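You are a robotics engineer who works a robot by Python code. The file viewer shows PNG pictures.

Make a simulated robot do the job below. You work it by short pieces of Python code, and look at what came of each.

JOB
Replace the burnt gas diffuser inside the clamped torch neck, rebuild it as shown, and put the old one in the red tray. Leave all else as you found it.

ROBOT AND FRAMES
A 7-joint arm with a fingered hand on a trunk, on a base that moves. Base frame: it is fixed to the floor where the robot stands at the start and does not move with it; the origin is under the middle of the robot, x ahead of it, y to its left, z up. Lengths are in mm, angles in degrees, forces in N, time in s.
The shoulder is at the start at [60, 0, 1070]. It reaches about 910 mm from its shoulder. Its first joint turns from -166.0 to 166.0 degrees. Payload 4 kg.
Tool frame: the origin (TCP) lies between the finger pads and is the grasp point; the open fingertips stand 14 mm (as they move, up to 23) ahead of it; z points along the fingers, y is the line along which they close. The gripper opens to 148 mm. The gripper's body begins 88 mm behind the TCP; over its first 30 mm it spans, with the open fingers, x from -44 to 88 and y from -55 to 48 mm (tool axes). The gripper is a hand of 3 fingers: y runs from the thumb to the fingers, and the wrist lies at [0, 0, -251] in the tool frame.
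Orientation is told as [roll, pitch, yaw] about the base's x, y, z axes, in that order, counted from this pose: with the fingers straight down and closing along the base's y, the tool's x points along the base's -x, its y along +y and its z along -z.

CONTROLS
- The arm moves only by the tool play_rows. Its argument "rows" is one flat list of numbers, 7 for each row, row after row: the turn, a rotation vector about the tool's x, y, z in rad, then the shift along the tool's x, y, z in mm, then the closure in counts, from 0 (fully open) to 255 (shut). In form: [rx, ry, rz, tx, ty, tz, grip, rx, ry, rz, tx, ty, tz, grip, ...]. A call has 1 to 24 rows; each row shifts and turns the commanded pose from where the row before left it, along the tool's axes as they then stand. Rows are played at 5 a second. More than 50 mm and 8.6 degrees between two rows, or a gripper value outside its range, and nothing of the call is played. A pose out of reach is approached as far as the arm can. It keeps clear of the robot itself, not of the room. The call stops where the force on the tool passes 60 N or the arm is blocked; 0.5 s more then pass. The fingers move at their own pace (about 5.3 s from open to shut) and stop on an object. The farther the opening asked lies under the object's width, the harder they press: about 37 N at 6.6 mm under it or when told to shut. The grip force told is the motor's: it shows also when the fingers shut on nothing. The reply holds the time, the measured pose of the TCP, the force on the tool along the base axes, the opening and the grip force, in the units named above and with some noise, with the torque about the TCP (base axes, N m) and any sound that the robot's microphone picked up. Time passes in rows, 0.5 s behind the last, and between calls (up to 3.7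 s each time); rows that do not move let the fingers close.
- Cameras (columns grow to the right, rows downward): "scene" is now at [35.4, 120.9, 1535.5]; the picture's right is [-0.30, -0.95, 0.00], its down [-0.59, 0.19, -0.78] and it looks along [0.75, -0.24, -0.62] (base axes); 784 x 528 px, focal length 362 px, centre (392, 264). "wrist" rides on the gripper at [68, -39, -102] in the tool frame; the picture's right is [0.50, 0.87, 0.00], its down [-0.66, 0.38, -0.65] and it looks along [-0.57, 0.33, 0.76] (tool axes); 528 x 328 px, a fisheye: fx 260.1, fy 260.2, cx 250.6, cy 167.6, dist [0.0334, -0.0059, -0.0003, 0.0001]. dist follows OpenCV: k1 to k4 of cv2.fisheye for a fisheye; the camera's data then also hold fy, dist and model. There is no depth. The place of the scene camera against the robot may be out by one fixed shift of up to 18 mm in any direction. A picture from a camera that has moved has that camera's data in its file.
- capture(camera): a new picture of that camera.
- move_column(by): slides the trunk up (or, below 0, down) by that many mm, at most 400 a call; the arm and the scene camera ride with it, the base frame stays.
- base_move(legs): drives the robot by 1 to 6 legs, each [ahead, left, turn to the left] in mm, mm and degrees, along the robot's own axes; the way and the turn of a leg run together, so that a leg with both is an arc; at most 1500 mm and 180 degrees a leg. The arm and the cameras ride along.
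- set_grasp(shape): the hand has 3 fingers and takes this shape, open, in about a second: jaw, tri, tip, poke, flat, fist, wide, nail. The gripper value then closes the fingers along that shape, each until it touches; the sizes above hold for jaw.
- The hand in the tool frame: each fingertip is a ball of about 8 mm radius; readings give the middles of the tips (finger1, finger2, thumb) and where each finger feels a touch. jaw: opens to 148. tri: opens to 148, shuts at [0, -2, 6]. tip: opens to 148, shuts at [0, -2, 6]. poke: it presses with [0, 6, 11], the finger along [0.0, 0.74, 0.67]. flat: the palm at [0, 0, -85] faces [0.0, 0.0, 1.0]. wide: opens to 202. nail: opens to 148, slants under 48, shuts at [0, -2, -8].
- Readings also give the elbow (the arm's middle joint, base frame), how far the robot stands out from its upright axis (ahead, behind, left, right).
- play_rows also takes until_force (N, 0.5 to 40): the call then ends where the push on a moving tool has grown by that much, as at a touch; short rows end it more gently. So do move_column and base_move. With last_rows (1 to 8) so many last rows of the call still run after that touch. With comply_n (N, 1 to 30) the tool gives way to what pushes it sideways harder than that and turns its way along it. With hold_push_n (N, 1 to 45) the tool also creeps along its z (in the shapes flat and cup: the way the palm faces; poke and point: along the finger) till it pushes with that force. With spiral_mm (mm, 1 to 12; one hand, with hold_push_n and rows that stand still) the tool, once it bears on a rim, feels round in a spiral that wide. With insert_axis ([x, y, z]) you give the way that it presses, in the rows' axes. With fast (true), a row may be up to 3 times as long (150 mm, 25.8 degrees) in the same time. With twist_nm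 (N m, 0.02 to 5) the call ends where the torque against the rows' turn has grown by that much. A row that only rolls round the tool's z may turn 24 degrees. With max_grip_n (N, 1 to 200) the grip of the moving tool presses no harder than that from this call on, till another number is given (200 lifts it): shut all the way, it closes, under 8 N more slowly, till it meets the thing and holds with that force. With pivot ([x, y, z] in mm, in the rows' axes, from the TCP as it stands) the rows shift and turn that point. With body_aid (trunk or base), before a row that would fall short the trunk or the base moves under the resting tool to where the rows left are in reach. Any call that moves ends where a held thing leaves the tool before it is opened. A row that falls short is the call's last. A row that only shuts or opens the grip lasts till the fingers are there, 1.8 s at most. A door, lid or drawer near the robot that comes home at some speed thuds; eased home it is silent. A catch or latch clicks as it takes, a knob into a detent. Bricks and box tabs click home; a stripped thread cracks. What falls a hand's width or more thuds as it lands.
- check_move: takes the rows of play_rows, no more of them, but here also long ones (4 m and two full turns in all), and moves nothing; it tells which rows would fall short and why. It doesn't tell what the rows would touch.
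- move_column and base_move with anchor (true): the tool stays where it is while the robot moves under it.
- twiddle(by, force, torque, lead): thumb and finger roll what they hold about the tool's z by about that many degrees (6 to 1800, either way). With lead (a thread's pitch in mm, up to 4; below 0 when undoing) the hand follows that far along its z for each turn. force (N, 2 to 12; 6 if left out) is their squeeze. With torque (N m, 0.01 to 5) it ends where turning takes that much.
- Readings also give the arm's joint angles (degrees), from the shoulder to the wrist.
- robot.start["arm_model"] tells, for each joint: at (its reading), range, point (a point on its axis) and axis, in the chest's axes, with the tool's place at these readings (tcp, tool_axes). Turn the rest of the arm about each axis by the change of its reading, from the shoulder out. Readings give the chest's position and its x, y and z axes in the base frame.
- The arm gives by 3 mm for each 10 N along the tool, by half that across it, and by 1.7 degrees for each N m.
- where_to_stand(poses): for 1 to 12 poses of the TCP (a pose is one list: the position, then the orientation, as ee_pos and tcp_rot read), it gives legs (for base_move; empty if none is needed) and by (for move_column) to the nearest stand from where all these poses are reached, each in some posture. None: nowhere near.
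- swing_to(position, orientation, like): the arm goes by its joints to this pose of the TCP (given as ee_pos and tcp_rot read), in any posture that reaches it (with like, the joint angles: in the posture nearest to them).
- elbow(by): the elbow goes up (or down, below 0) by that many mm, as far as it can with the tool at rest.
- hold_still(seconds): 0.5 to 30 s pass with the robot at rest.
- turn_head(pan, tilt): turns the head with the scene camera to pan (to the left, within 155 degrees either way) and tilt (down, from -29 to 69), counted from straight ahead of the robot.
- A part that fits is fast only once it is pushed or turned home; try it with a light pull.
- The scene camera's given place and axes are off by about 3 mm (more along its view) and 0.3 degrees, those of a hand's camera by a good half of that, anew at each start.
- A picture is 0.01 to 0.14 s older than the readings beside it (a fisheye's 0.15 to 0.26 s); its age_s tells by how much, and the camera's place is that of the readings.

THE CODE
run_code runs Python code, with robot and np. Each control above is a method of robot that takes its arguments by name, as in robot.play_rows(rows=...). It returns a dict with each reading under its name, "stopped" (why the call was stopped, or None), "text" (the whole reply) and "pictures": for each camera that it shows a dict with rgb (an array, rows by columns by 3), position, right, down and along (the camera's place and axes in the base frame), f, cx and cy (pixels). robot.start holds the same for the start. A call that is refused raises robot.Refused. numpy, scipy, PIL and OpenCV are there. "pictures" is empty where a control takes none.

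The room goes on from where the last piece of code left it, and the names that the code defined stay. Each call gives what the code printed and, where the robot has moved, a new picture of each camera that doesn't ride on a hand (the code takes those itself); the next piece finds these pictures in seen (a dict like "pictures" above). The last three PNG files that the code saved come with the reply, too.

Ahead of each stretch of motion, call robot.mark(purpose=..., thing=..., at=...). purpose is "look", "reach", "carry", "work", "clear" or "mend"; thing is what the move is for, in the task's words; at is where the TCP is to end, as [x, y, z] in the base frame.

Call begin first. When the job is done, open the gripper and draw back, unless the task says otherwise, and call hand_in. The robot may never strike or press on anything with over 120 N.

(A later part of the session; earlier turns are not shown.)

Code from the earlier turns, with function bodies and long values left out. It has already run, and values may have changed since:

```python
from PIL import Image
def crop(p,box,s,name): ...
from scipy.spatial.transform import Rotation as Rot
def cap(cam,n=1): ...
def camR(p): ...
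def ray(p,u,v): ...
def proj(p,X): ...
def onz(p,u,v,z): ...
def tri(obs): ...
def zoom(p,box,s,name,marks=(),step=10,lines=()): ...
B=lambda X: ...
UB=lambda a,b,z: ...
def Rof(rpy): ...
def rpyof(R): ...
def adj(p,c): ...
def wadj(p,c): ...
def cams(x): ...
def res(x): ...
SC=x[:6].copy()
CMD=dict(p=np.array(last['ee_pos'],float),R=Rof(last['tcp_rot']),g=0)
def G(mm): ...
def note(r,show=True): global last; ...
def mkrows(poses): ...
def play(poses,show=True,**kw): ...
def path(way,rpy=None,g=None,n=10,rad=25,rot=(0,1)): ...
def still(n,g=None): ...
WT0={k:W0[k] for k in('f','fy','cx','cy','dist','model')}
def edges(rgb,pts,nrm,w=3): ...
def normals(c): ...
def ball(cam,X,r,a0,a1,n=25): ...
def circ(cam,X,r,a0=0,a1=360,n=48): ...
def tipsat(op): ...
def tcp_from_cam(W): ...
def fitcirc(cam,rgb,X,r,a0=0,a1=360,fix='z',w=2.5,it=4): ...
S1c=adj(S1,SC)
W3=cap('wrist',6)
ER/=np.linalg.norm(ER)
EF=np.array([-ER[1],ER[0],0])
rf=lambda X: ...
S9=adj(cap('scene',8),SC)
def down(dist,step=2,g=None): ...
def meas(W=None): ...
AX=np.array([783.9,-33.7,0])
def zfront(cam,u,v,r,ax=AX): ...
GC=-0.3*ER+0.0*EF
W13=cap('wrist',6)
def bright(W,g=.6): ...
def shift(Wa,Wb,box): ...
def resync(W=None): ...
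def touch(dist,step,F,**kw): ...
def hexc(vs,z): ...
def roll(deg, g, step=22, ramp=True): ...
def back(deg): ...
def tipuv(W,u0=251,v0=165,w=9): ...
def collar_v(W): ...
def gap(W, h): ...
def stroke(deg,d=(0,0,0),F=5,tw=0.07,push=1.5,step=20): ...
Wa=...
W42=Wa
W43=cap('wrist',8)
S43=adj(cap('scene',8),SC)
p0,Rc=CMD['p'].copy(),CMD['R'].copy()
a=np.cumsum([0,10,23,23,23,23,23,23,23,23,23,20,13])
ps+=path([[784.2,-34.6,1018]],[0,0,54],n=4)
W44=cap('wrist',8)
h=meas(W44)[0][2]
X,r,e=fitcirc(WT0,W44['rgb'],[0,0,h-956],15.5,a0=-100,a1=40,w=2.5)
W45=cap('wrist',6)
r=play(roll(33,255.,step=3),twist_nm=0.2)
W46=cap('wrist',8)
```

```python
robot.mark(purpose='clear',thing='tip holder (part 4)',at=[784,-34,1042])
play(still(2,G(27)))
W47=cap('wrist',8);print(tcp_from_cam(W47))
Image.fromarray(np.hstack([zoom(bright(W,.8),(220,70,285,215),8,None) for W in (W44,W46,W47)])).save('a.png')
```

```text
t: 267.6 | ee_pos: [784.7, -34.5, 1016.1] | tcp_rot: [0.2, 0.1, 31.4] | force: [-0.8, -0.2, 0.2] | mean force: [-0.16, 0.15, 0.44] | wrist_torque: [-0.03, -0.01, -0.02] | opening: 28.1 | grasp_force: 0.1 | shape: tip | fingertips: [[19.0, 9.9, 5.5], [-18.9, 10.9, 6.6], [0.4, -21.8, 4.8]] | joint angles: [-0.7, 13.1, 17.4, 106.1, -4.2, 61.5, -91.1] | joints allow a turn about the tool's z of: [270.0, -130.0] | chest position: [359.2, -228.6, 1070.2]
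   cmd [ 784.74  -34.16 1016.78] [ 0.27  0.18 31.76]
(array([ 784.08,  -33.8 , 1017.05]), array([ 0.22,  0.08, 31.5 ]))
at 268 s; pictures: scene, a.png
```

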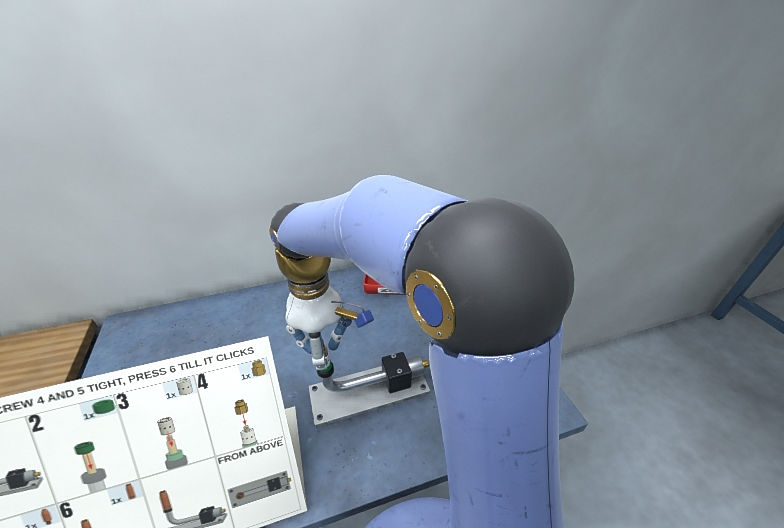

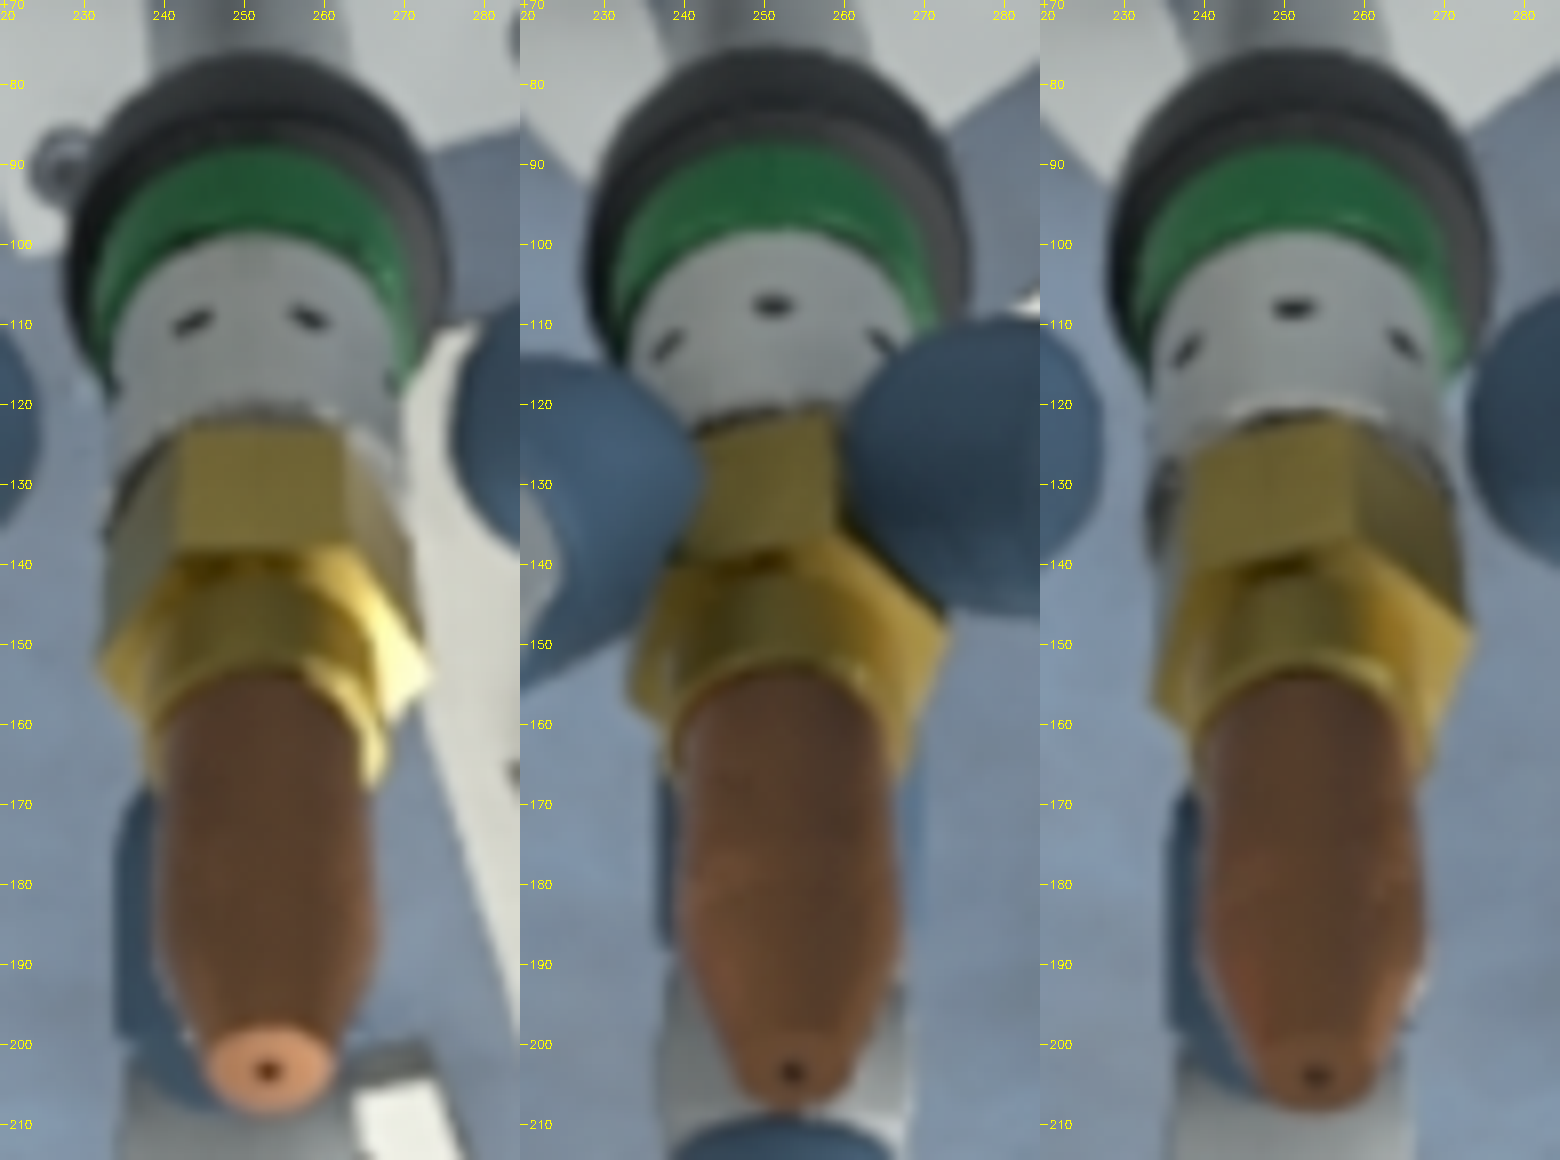

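```python
robot.mark(purpose='reach',thing='contact tip (part 5)',at=[784,-34,1041])
ps=path([[784.3,-34.6,1041]],[0.1,0.1,52],g=G(20),n=4);ps+=[(ps[-1][0],ps[-1][1],255.)]*2
play(ps,max_grip_n=14)
W48=cap('wrist',6)
robot.mark(purpose='work',thing='contact tip (part 5)',at=[784,-34,1041])
r=play(roll(36,255.,step=4),twist_nm=0.14)
W49=cap('wrist',8);print(tcp_from_cam(W49),gap(W49,meas(W49)[0][2]))
if r['stopped']: resync(W49)
Image.fromarray(np.hstack([zoom(bright(W,.8),(220,55,285,180),8,None) for W in (W13,W48,W49)])).save('a.png')
```

```text
t: 269.5 | ee_pos: [783.5, -33.8, 1040.1] | tcp_rot: [0.2, 0.1, 51.8] | force: [-0.4, 1.2, -1.5] | mean force: [-1.09, 0.71, -1.68] | wrist_torque: [-0.03, 0.01, 0.02] | opening: 16.5 | grasp_force: 13.3 | shape: tip | fingertips: [[11.1, 4.9, 4.0], [-9.9, 4.4, 4.3], [0.3, -10.8, 2.7]] | touch: [[6.5, 2.3, 3.8], [-5.2, 2.5, 4.3], [1.0, -5.7, 2.8]] | joint angles: [1.6, 11.7, 20.0, 103.6, -4.2, 65.6, -111.2] | joints allow a turn about the tool's z of: [290.0, -60.0] | chest position: [359.2, -228.4, 1070.2]
   cmd [ 784.3  -34.6 1041. ] [ 0.1  0.1 52. ]
t: 272.0 | ee_pos: [783.8, -34.1, 1042.2] | tcp_rot: [0.3, 0.0, 15.8] | force: [-1.3, 0.5, 0.9] | wrist_torque: [0.02, -0.01, 0.12] | opening: 15.4 | grasp_force: 13.7 | shape: tip | fingertips: [[11.6, 3.5, 3.9], [-8.1, 8.1, 4.0], [0.3, -10.8, 2.7]] | touch: [[6.1, 1.3, 4.1], [-3.8, 3.9, 3.9], [-0.5, -6.6, 3.3]] | joint angles: [-1.8, 11.3, 16.0, 103.9, -3.2, 65.3, -76.4] | joints allow a turn about the tool's z of: [250.0, -100.0] | chest position: [359.1, -228.6, 1070.2]
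   cmd [ 784.3  -34.6 1041. ] [ 0.02  0.14 16.  ]
(array([ 784.75,  -33.75, 1041.57]), array([ 0.22, -0.01, 15.78])) (np.float64(1.53), 'off', np.float64(0.13), np.float64(-0.14), 'uv', np.float64(251.4), np.float64(165.0))
at 272 s; pictures: scene, a.png
```

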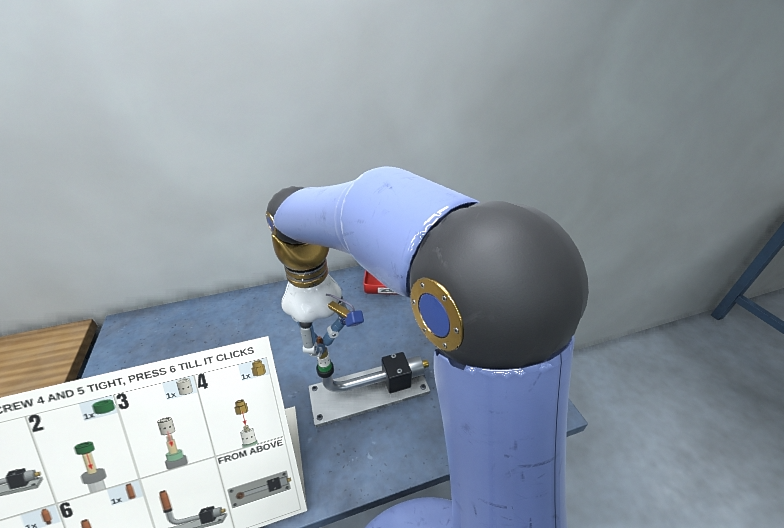

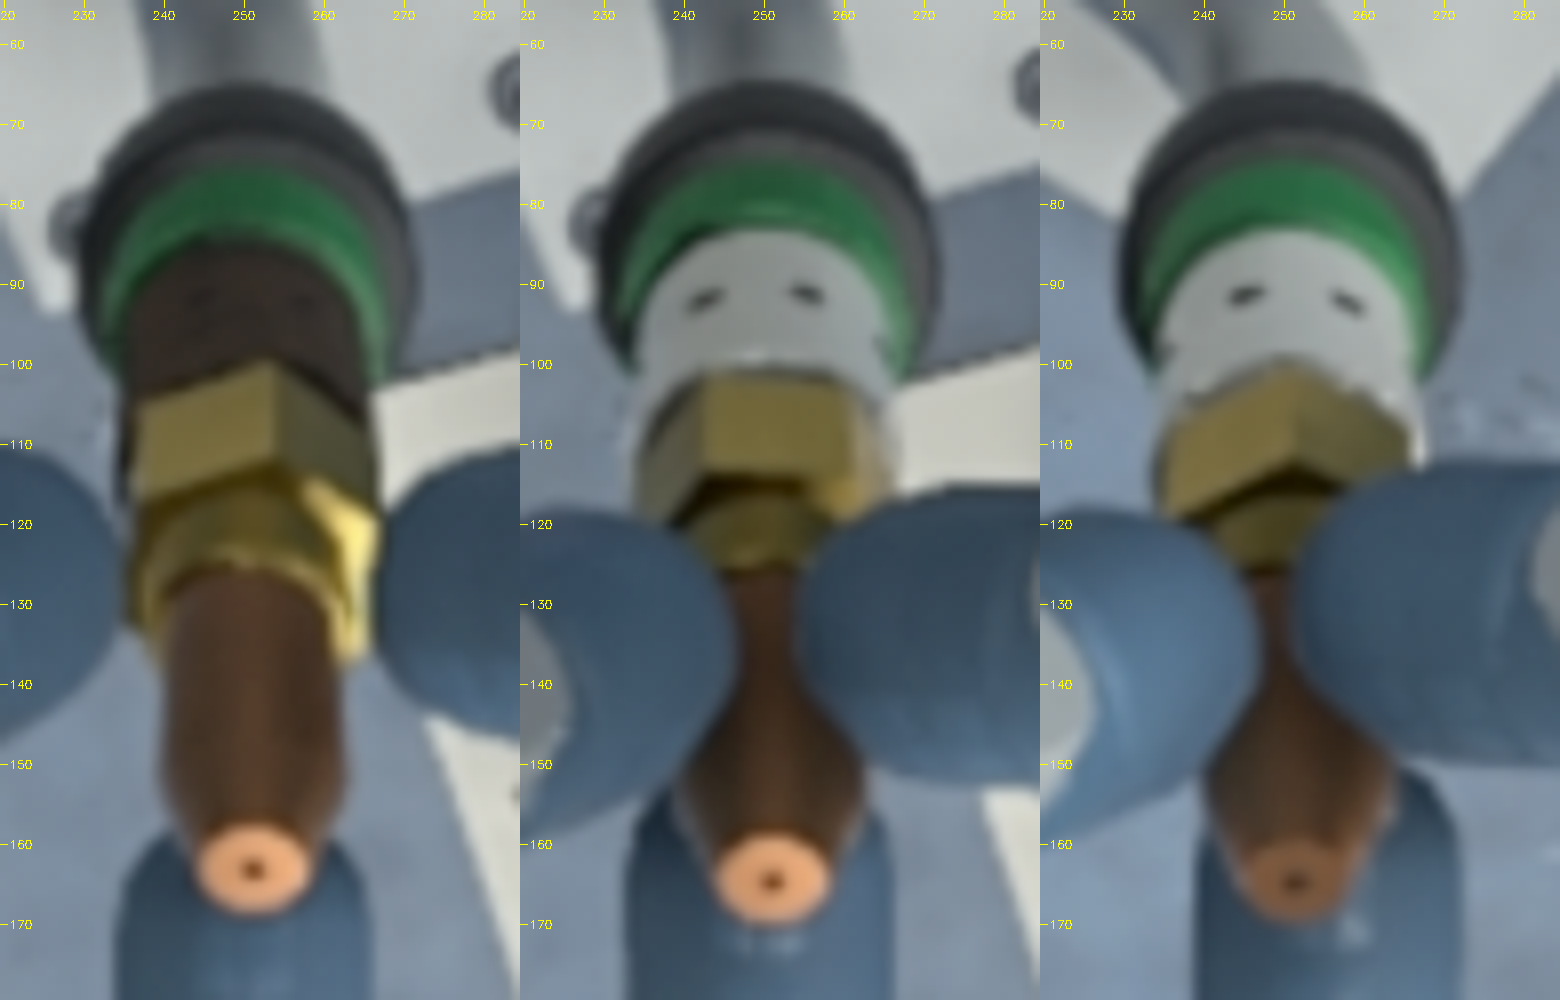

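```python
r=play([(CMD['p']+[0,0,z],CMD['R'],255.) for z in(1.5,3)])
W50=cap('wrist',6);print(gap(W50,meas(W50)[0][2]))
if r['force'][2]<-1.5:
    robot.mark(purpose='clear',thing='contact tip (part 5)',at=[784,-34,1090])
    play(still(2,G(44)),show=False)
    robot.mark(purpose='reach',thing='torch nozzle (part 6)',at=[762,-371,900])
    T=np.array([762.6,-370.8,0])
    ps=path([CMD['p']+[0,0,60],T+[0,0,1060],T+[0,0,960]],[0,0,10],n=15,rad=40,rot=(.1,.85))
    play(ps)
    W51=cap('wrist',6);print(tcp_from_cam(W51));h=meas(W51)[0][2]
    zoom(bright(W51,.8),(190,50,310,190),8,'a.png',lines=[circ(WT0,GC+[0,0,h-933.3],8.8)])
    S51=adj(cap('scene',12),SC);Image.fromarray(np.hstack([zoom(S,(300,328,345,385),16,None,step=5) for S in(S9,S51)])).save('b.png')
    print(shift(S9,S51,(313,332,326,346)),shift(S9,S51,(313,369,336,381)))
```

```text
t: 272.7 | ee_pos: [784.5, -33.9, 1041.4] | tcp_rot: [0.2, 0.3, 16.0] | force: [-3.9, -0.9, -6.4] | wrist_torque: [0.01, 0.01, 0.1] | opening: 15.0 | grasp_force: 14.0 | shape: tip | fingertips: [[10.9, 3.2, 4.7], [-8.1, 7.6, 4.6], [0.3, -10.8, 2.7]] | touch: [[5.6, 1.7, 4.4], [-3.7, 4.0, 3.9], [1.0, -5.7, 4.1]] | joint angles: [-1.8, 11.3, 16.1, 103.6, -3.2, 65.6, -76.5] | joints allow a turn about the tool's z of: [250.0, -100.0] | chest position: [359.2, -228.4, 1070.0]
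   cmd [ 784.3  -34.6 1044. ] [ 0.02  0.14 16.  ]
(np.float64(0.82), 'off', np.float64(-0.16), np.float64(-0.38), 'uv', np.float64(251.2), np.float64(164.2))
t: 278.8 | ee_pos: [760.2, -371.2, 960.0] | tcp_rot: [0.2, 0.0, 9.7] | force: [0.3, 0.2, -0.4] | wrist_torque: [-0.01, -0.02, -0.03] | opening: 45.0 | grasp_force: 0.0 | shape: tip | fingertips: [[25.8, 14.0, 5.8], [-25.4, 15.0, 6.2], [0.3, -29.6, 5.9]] | joint angles: [26.8, 12.0, -8.9, 118.5, 2.6, 49.8, -126.4] | joints allow a turn about the tool's z of: [350.0, -50.0] | chest position: [359.3, -228.6, 1070.2]
   cmd [ 762.6 -370.8  960. ] [ 0.  0. 10.]
(array([ 760.62, -369.61,  960.87]), array([0.11, 0.01, 9.86]))
(array([0.03, 0.21]), 0.9900956142356745) (array([0.04, 0.04]), 0.9958101041493082)
at 279 s; pictures: scene, a.png, b.png
```

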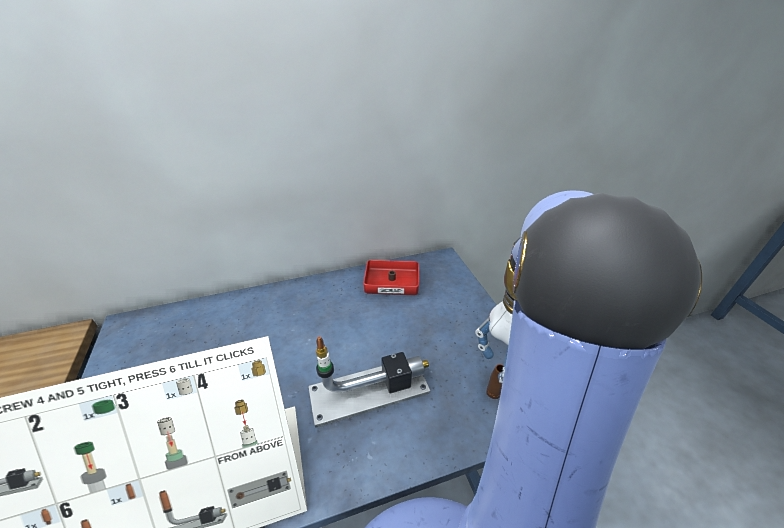

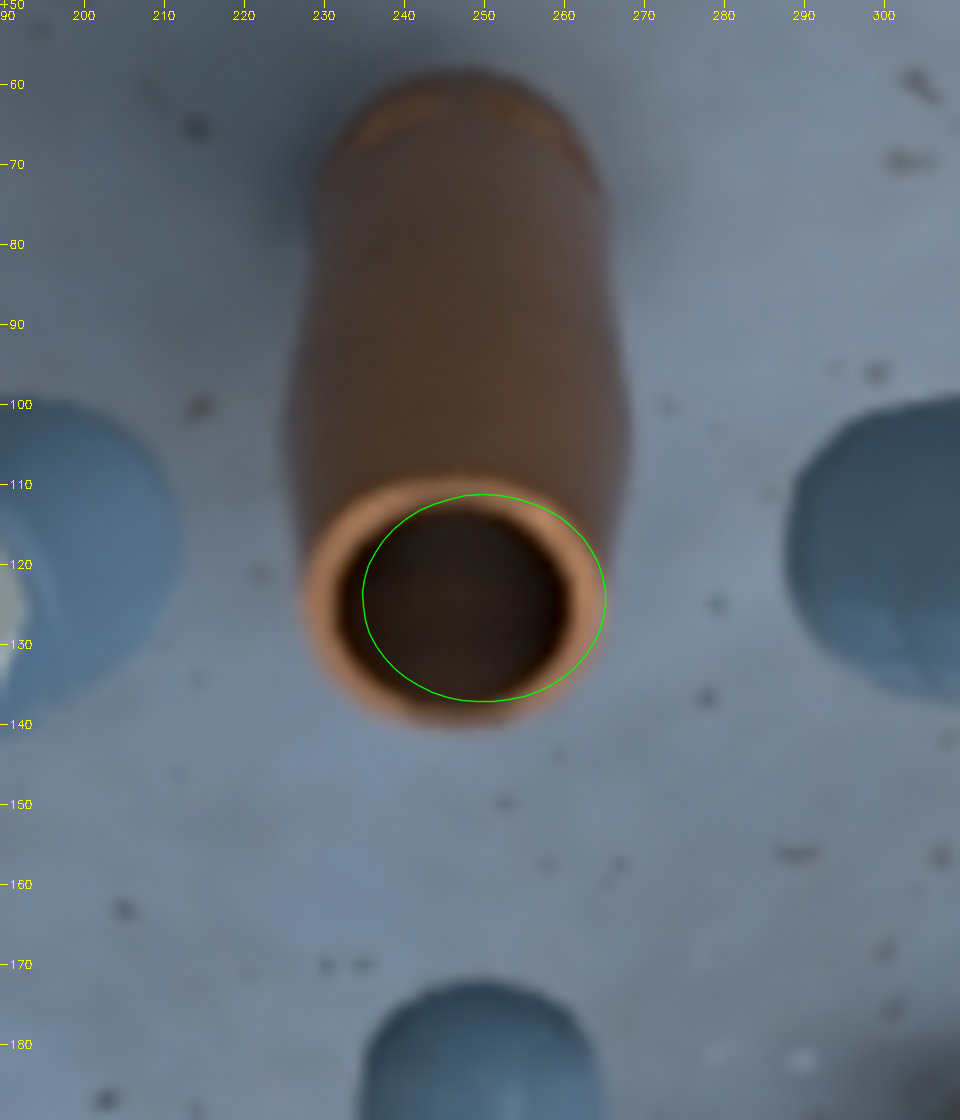

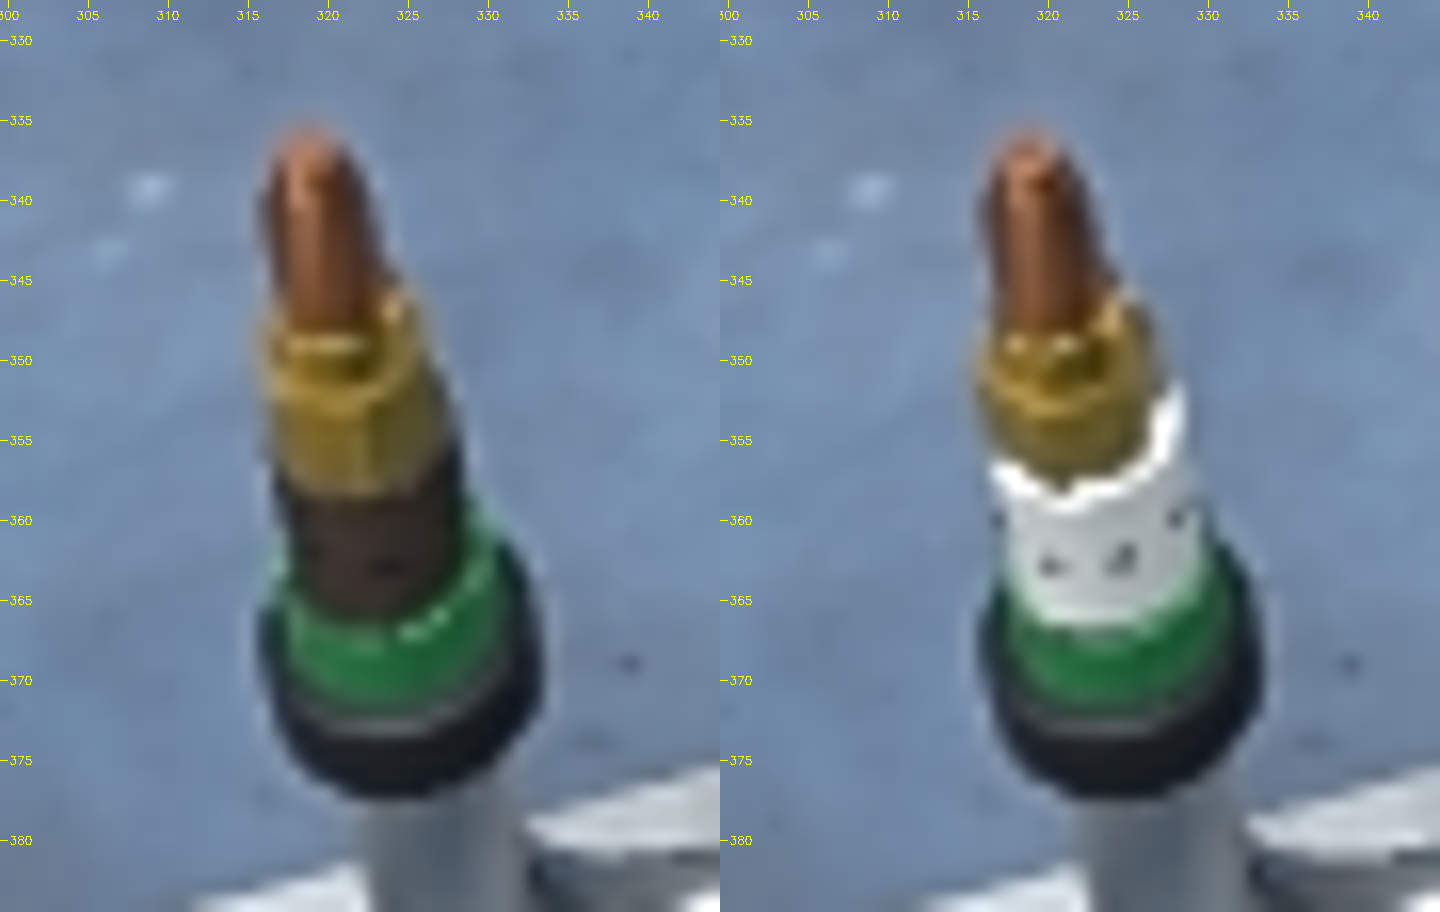

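```python
X,r,e=fitcirc(WT0,W51['rgb'],onz(WT0,246.2,125.5,h-933.3),8.7,w=1.5);print(rf(X),r,e)
Rm=Rof(meas(W51)[1]);d=Rm@(X-(0.0*ER+0.3*EF)-[0,0,-38]);print(d)
play(path([CMD['p']+d],g=G(38),n=6))
W52=cap('wrist',6);h=meas(W52)[0][2]
X,r,e=fitcirc(WT0,W52['rgb'],[0,0,h-933.3],8.7,w=2);print(rf(X),r,e)
if np.linalg.norm(X[:2])<1.6 and abs(r-8.8)<.4: play(still(3,255.),max_grip_n=12)
W53=cap('wrist',6)
Image.fromarray(np.hstack([zoom(bright(W,.8),(200,70,300,240),7,None,lines=[circ(WT0,[0,0,h-933.3],8.8)]) for W in (W52,W53)])).save('a.png')
```

```text
[-2.55  0.74 27.13] 8.739225432316072 0.09953720131342061
[  1.94  -1.51 -65.14]
t: 280.3 | ee_pos: [762.6, -371.6, 895.1] | tcp_rot: [0.2, 0.1, 9.7] | force: [0.3, -0.2, -0.2] | wrist_torque: [-0.01, -0.02, 0.0] | opening: 38.2 | grasp_force: 0.0 | shape: tip | fingertips: [[22.5, 14.2, 5.8], [-23.6, 12.7, 6.1], [-0.4, -27.2, 6.3]] | joint angles: [27.9, 19.8, -7.9, 121.7, 4.4, 39.0, -128.0] | joints allow a turn about the tool's z of: [350.0, -100.0] | chest position: [359.3, -228.7, 1070.2]
   cmd [ 764.54 -372.31  894.86] [ 0.  0. 10.]
[  0.25  -1.36 -38.34] 8.71605850390897 0.09140225325267551
t: 281.9 | ee_pos: [762.5, -371.8, 895.3] | tcp_rot: [0.1, 0.0, 9.7] | force: [0.3, 0.3, 0.0] | mean force: [-0.05, -0.23, -0.01] | wrist_torque: [-0.01, 0.01, -0.01] | opening: 25.2 | grasp_force: 8.2 | shape: tip | fingertips: [[18.0, 9.5, 6.2], [-17.6, 10.5, 5.0], [0.3, -18.6, 6.7]] | touch: [[14.0, 7.6, 6.0], [-12.8, 8.2, 4.7], [-1.1, -13.7, 5.6]] | joint angles: [27.9, 19.7, -7.9, 121.7, 4.4, 38.9, -127.9] | joints allow a turn about the tool's z of: [350.0, -100.0] | chest position: [359.3, -228.7, 1070.1]
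   cmd [ 764.54 -372.31  894.86] [ 0.  0. 10.]
at 282 s; pictures: scene, a.png
```

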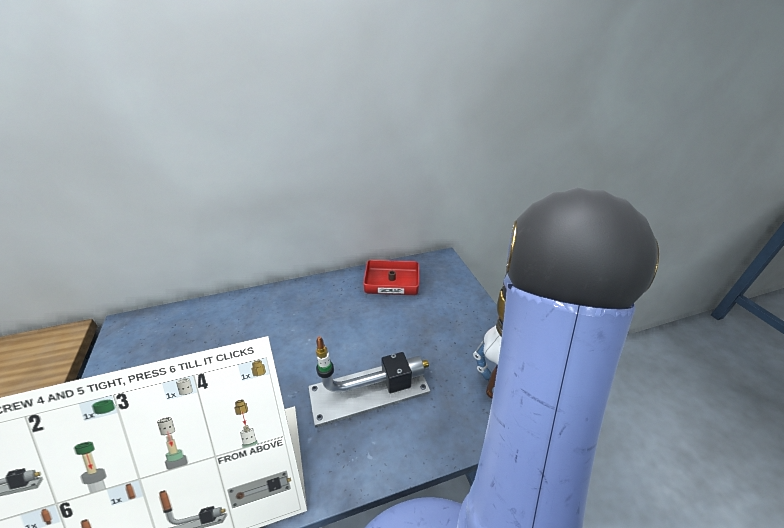

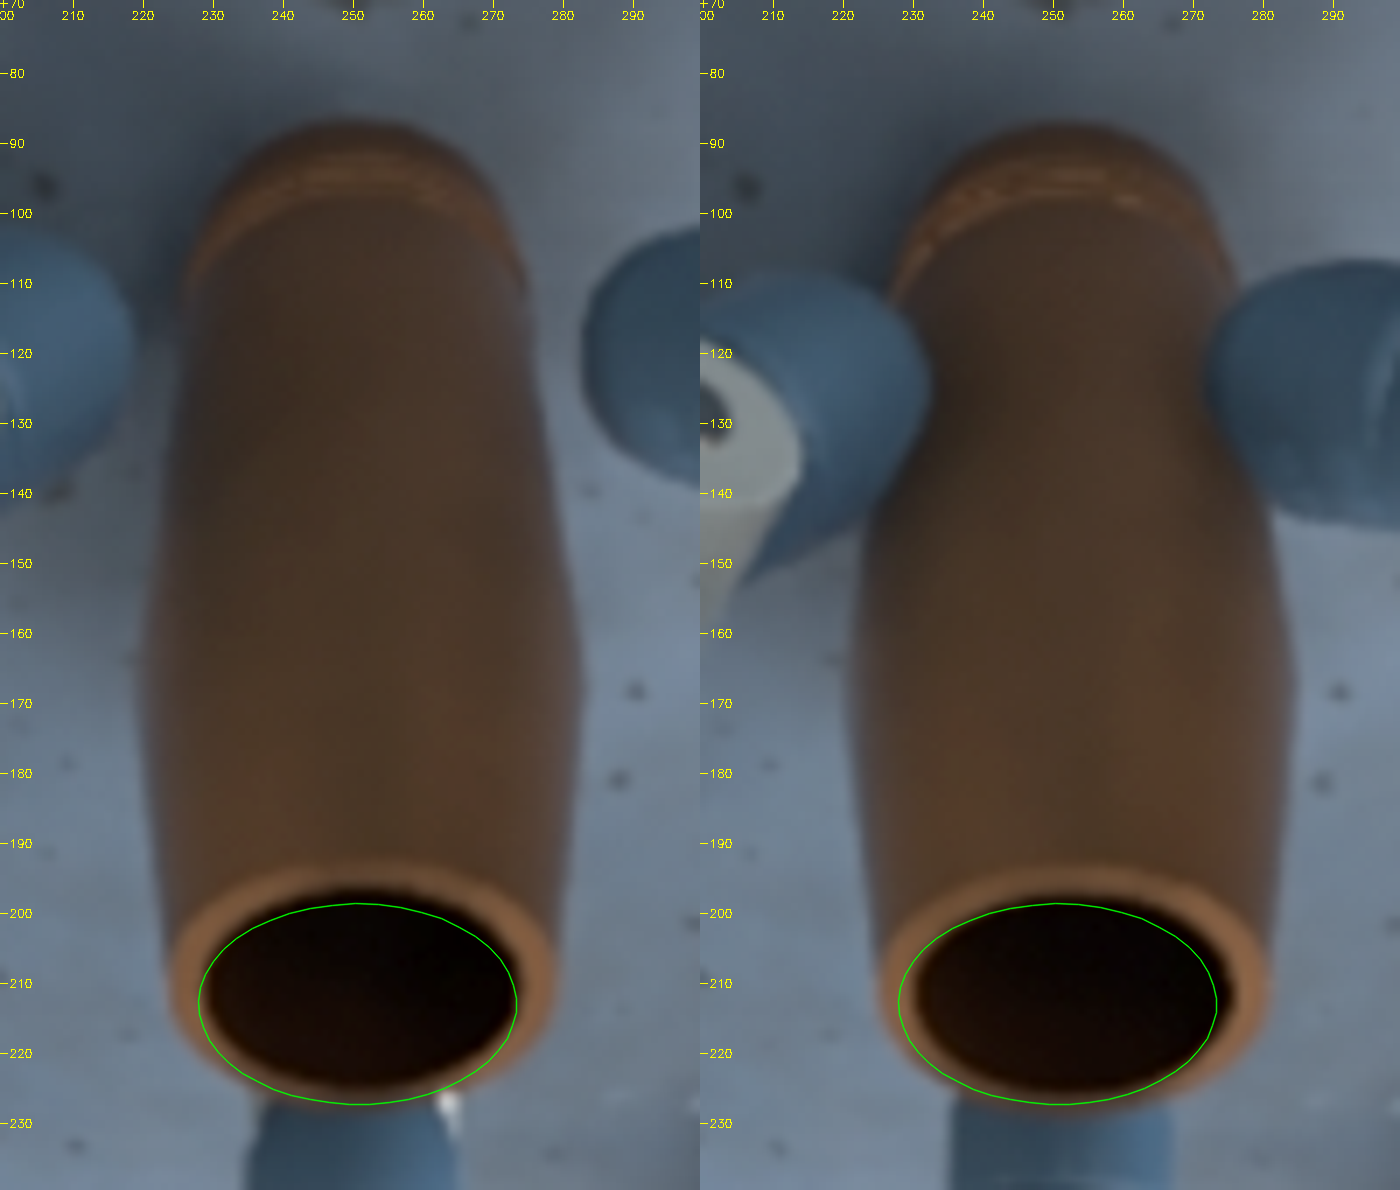

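```python
robot.mark(purpose='carry',thing='torch nozzle (part 6)',at=[784,-34,1022])
T=np.array([785.6,-34.6,0])
ps=path([CMD['p']+[0,0,130],[783,-110,1130],T+[0,0,1130],T+[0,0,1080]],[0,0,66],n=19,rad=40,rot=(.1,.8))
print([ (np.round(np.linalg.norm(p[:2]-T[:2])),round(p[2]-46)) for p,_,_ in ps[-7:]])
play(ps)
W54=cap('wrist',8);print(tcp_from_cam(W54));h=meas(W54)[0][2]
X,r,e=fitcirc(WT0,W54['rgb'],[0,0,h-956],15.5,a0=-100,a1=40,w=2.5);print('axis off',rf(X)[0],rf(X)[1]-r+16.6)
X,r,e=fitcirc(WT0,W54['rgb'],0.8*ER-.8*EF+[0,0,-37.7],8.7,w=1.5);print('top',rf(X),r,e)
X,r,e=fitcirc(WT0,W54['rgb'],0.8*ER+[0,0,46],15.3,a0=-100,a1=40,w=2.5);print('bottom',rf(X),r,e)
X,r,e=fitcirc(WT0,W52['rgb'],0.3*ER+[0,0,46],15.3,a0=-100,a1=40,w=2.5);print('bottom upright',rf(X),r,e)
zoom(bright(W54,.8),(195,40,305,240),6,'a.png')
S54=adj(cap('scene',8),SC);Image.fromarray(np.hstack([zoom(S,(295,295,345,385),11,None,step=5,lines=[proj(S,[AX+[0,0,950],AX+[0,0,1125]])]) for S in(S1c,S54)])).save('b.png')
```

```text
[(np.float64(86.0), 1078), (np.float64(49.0), 1084), (np.float64(18.0), 1082), (np.float64(1.0), 1066), (np.float64(0.0), 1049), (np.float64(0.0), 1038), (np.float64(0.0), 1034)]
t: 286.2 | ee_pos: [785.8, -34.8, 1081.4] | tcp_rot: [0.0, -0.3, 65.8] | force: [-0.3, 0.0, -0.1] | wrist_torque: [-0.01, -0.06, -0.04] | opening: 25.4 | grasp_force: 12.4 | shape: tip | fingertips: [[16.8, 10.3, 5.4], [-16.6, 10.6, 5.3], [0.3, -18.6, 6.7]] | touch: [[12.4, 7.5, 5.5], [-12.2, 7.1, 5.6], [-0.6, -14.2, 4.7]] | joint angles: [-0.3, 9.6, 17.5, 98.8, -2.9, 71.7, -126.7] | joints allow a turn about the tool's z of: [300.0, -50.0] | chest position: [359.4, -228.5, 1070.2]
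   cmd [ 785.6  -34.6 1080. ] [ 0.  0. 66.]
(array([ 785.74,  -34.15, 1081.62]), array([-0.03, -0.29, 65.9 ]))
axis off 2.721639229468411 0.07145923765977713
top [ -0.25   0.08 -37.7 ] 8.942315643316517 0.11451599258996195
bottom [ 0.83 -0.25 46.  ] 14.67786873107919 0.08656848972868725
bottom upright [-0.11 -1.5  46.  ] 14.471827777652884 0.09236194355285521
at 286 s; pictures: scene, a.png, b.png
```

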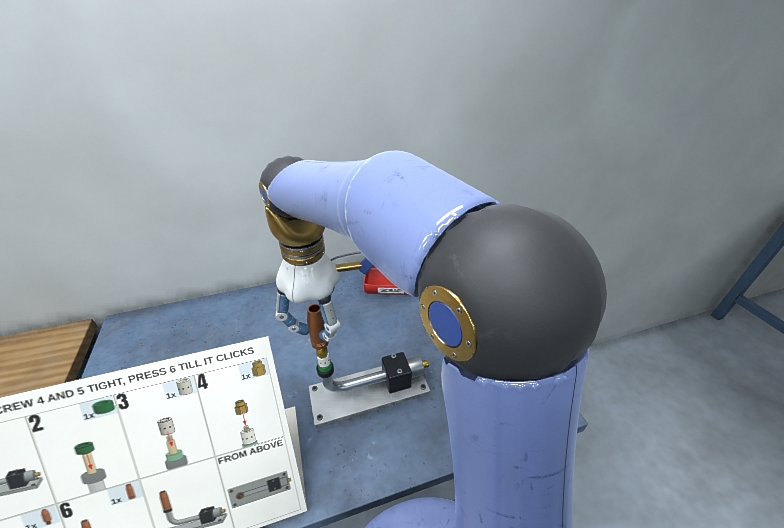

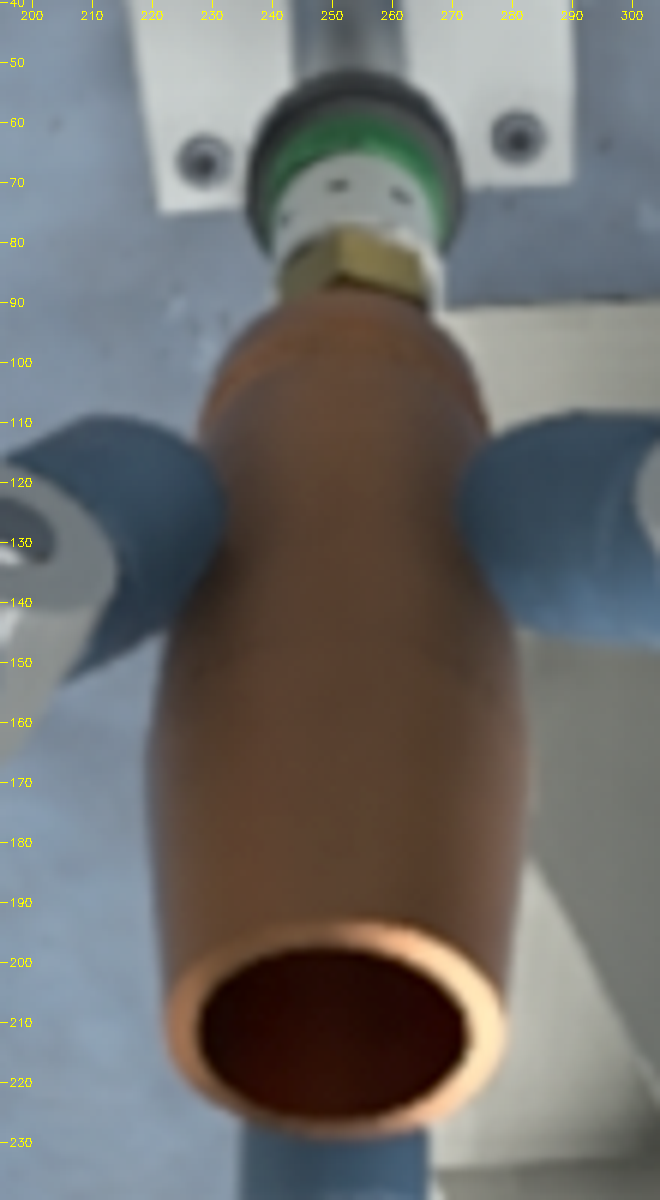

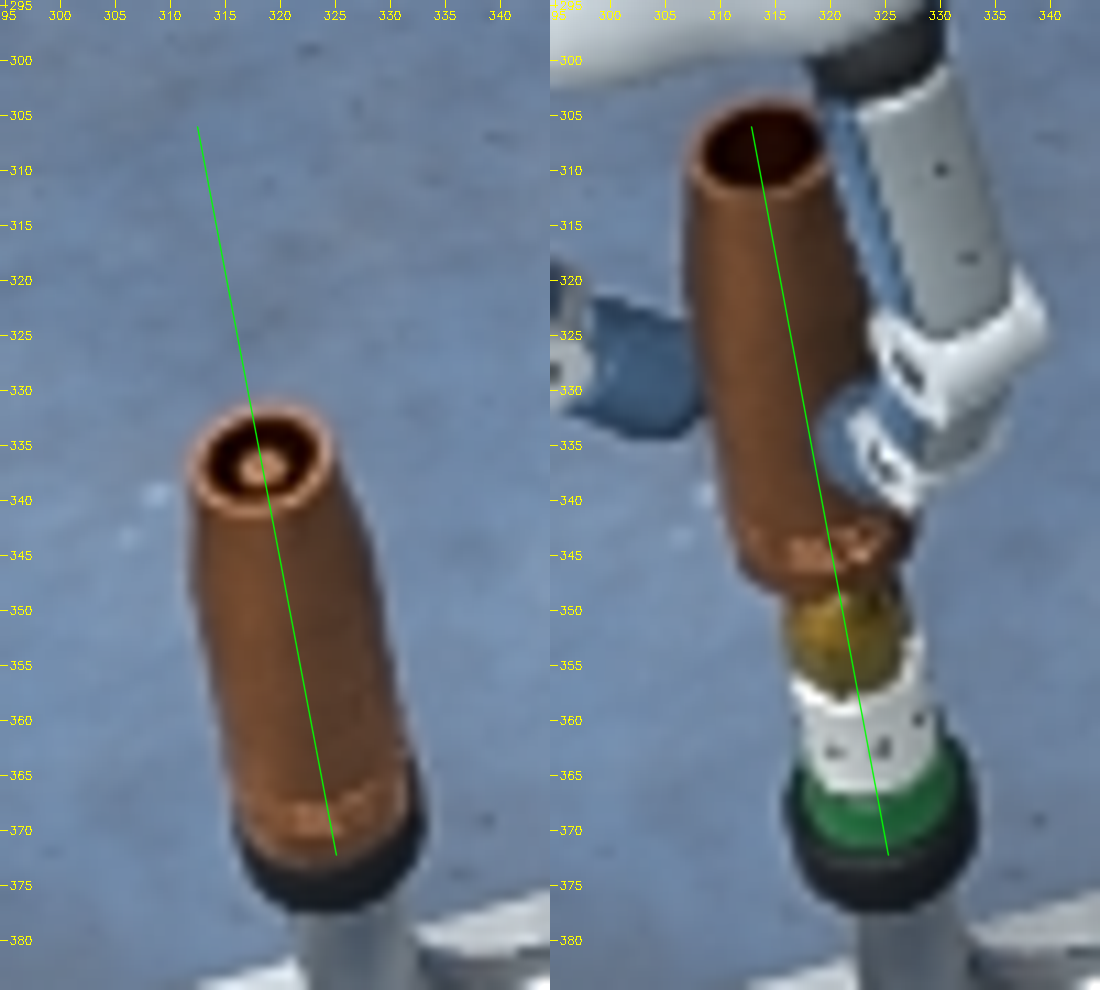

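```python
p0=CMD['p'].copy();d=CMD['R']@(1.8*ER+0.2*EF)
ps=[(p0+d*min(1,z/9)-[0,0,z],CMD['R'],255.) for z in(4,9,14,19,24,29,34,39,44,48.5)]
r=play(ps,until_force=4)
W55=cap('wrist',8);print(tcp_from_cam(W55));h=meas(W55)[0][2]
if r['stopped']: CMD['p'][2]=h
def nozrep(W,h):
    X,r,e=fitcirc(WT0,W['rgb'],[0,0,h-956],15.5,a0=-100,a1=40,w=2.5);print('axis off',rf(X)[0],rf(X)[1]-r+16.6)
    X,r,e=fitcirc(WT0,W['rgb'],[0,0,-37.7],8.7,w=1.5);print('top',rf(X),r,e)
    X,r,e=fitcirc(WT0,W['rgb'],0.8*ER+[0,0,46],14.7,a0=-100,a1=40,w=1.5);print('bottom',rf(X),r,e)
nozrep(W55,h)
zoom(bright(W55,.8),(195,40,305,240),6,'a.png')
S55=adj(cap('scene',8),SC);Image.fromarray(np.hstack([zoom(S,(295,310,345,385),13,None,step=5,lines=[proj(S,[AX+[0,0,950],AX+[0,0,1085]])]) for S in(S1c,S55)])).save('b.png')
```

```text
STOPPED stopped in row 10: the force on the tool changed by as much as was asked; the commanded pose now lies on the row's line, as far along as the tool got
t: 288.9 | ee_pos: [783.6, -34.3, 1036.1] | tcp_rot: [0.0, -0.3, 65.8] | force: [0.0, 0.5, -3.8] | wrist_torque: [0.02, -0.01, 0.01] | opening: 24.9 | grasp_force: 12.3 | shape: tip | fingertips: [[16.8, 10.3, 5.4], [-16.4, 10.4, 6.1], [0.3, -18.6, 6.7]] | touch: [[12.1, 6.6, 5.2], [-12.0, 9.0, 5.9], [-1.6, -15.1, 5.8]] | joint angles: [-0.5, 11.5, 17.5, 104.5, -3.6, 64.3, -126.0] | joints allow a turn about the tool's z of: [300.0, -50.0] | chest position: [359.4, -228.4, 1070.1] | stopped in row 10: the force on the tool changed by as much as was asked; the commanded pose now lies on the row's line, as far along as the tool got
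   cmd [ 783.79  -34.59 1031.5 ] [ 0.  0. 66.]
(array([ 783.64,  -33.65, 1036.99]), array([-0.01, -0.33, 65.82]))
axis off 1.1832320238883918 -0.08760055634968467
top [ -0.34  -0.14 -37.7 ] 8.822700720875675 0.10194633304910475
bottom [ 0.68 -1.04 46.  ] 14.615955975304045 0.12120688647632752
at 289 s; pictures: scene, a.png, b.png
```

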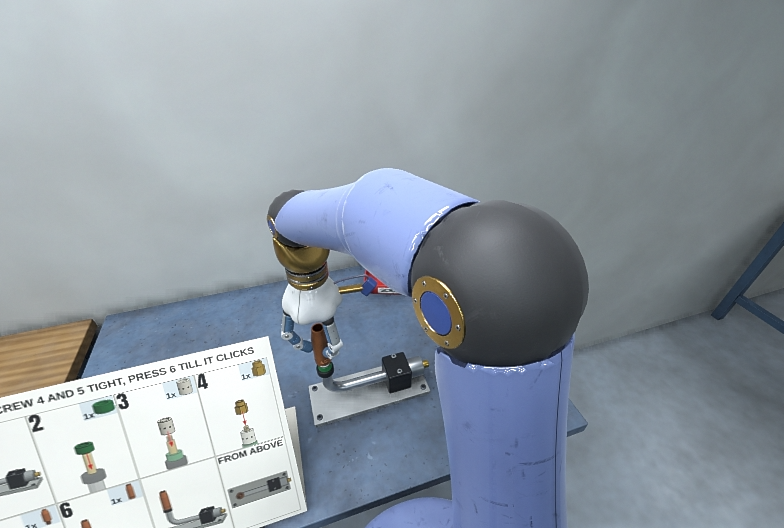

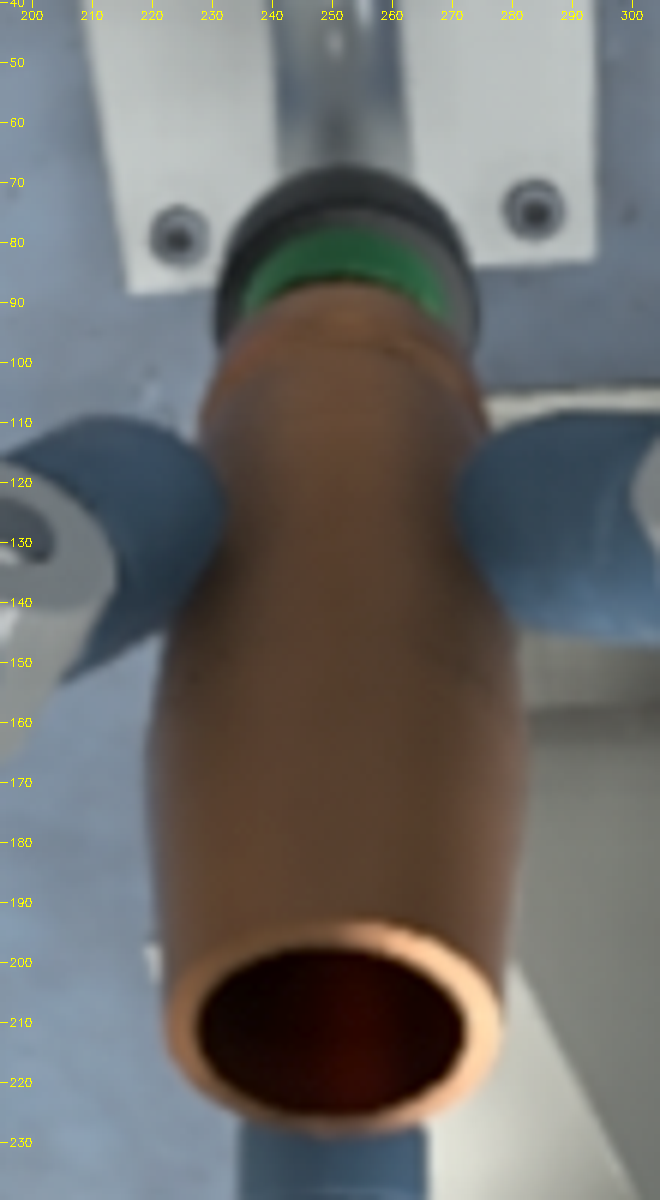

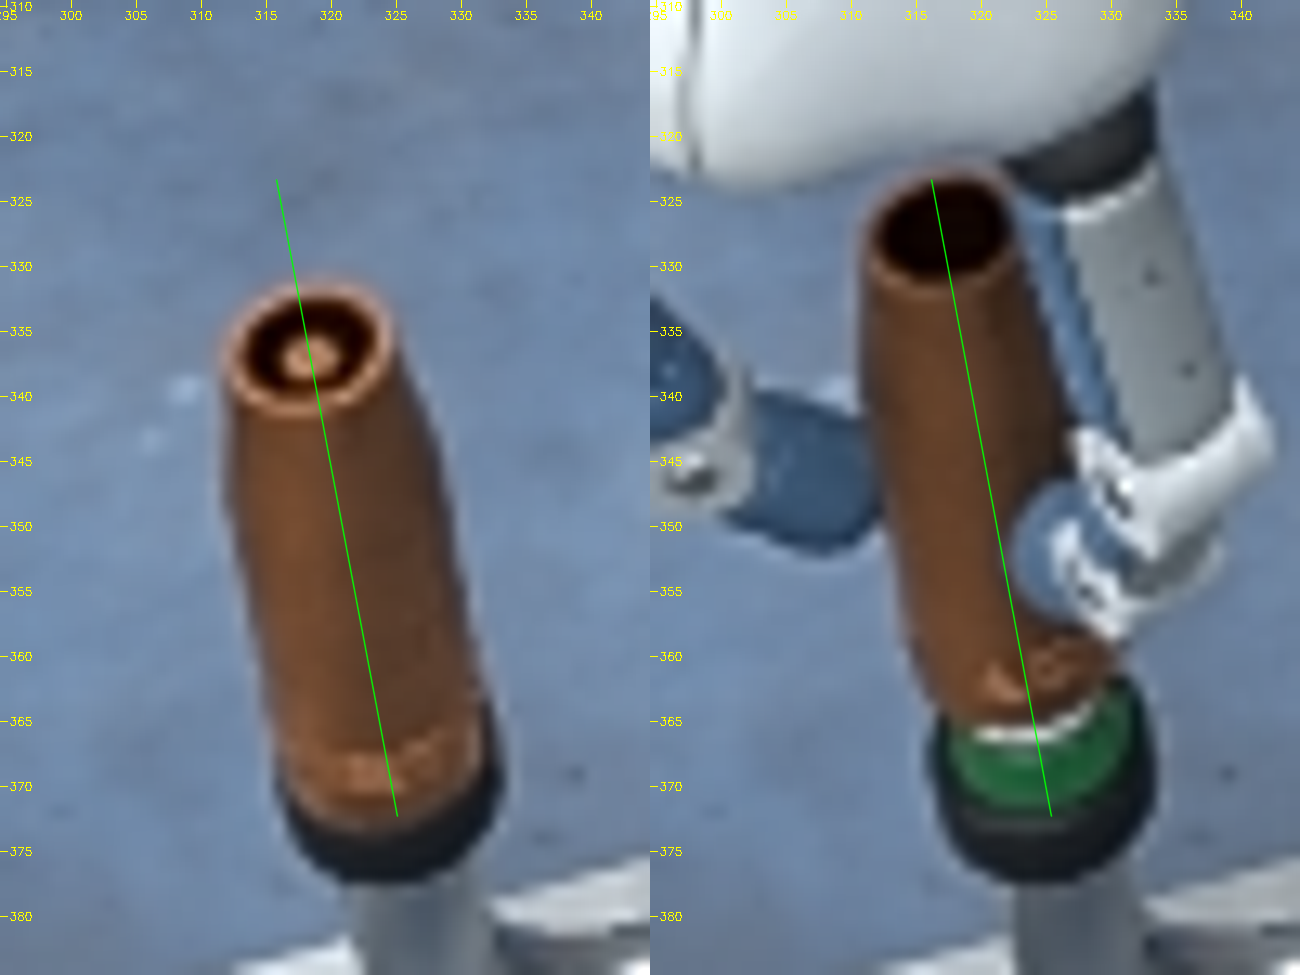

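```python
robot.mark(purpose='work',thing='torch nozzle (part 6)',at=[784,-34,1014])
p0=CMD['p'].copy();d=CMD['R']@(0.6*ER+0.3*EF)
ps=[(p0+d*min(1,z/5)-[0,0,z],CMD['R'],255.) for z in(2,5,8,11,14,17,19.5,22,24,26,27.5)]
r=play(ps,until_force=24,max_grip_n=14)
W56=cap('wrist',8);print(tcp_from_cam(W56));h=meas(W56)[0][2]
if r['stopped']: CMD['p'][2]=h
Image.fromarray(np.hstack([zoom(bright(W,.8),(195,60,305,240),6,None) for W in (W3,W56)])).save('a.png')
S56=adj(cap('scene',8),SC);Image.fromarray(np.hstack([zoom(S,(295,310,345,385),13,None,step=5) for S in(S1c,S56)])).save('b.png')
```

```text
t: 291.4 | ee_pos: [783.3, -34.0, 1014.1] | tcp_rot: [-0.1, -0.3, 65.8] | force: [0.0, -0.5, 9.0] | wrist_torque: [0.0, -0.01, 0.03] | opening: 25.8 | grasp_force: 14.1 | shape: tip | fingertips: [[16.8, 10.3, 5.4], [-17.0, 9.6, 4.8], [0.0, -19.2, 4.9]] | touch: [[13.1, 6.4, 5.1], [-11.6, 8.3, 4.9], [-0.1, -13.9, 4.9]] | joint angles: [-0.7, 12.8, 17.5, 107.1, -4.3, 60.3, -125.3] | joints allow a turn about the tool's z of: [310.0, -50.0] | chest position: [358.9, -228.8, 1070.2] | heard: snap
   cmd [ 783.16  -34.35 1009.05] [ 0.  0. 66.]
(array([ 782.86,  -32.42, 1014.1 ]), array([-0.12, -0.4 , 65.82]))
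at 291 s; pictures: scene, a.png, b.png
```

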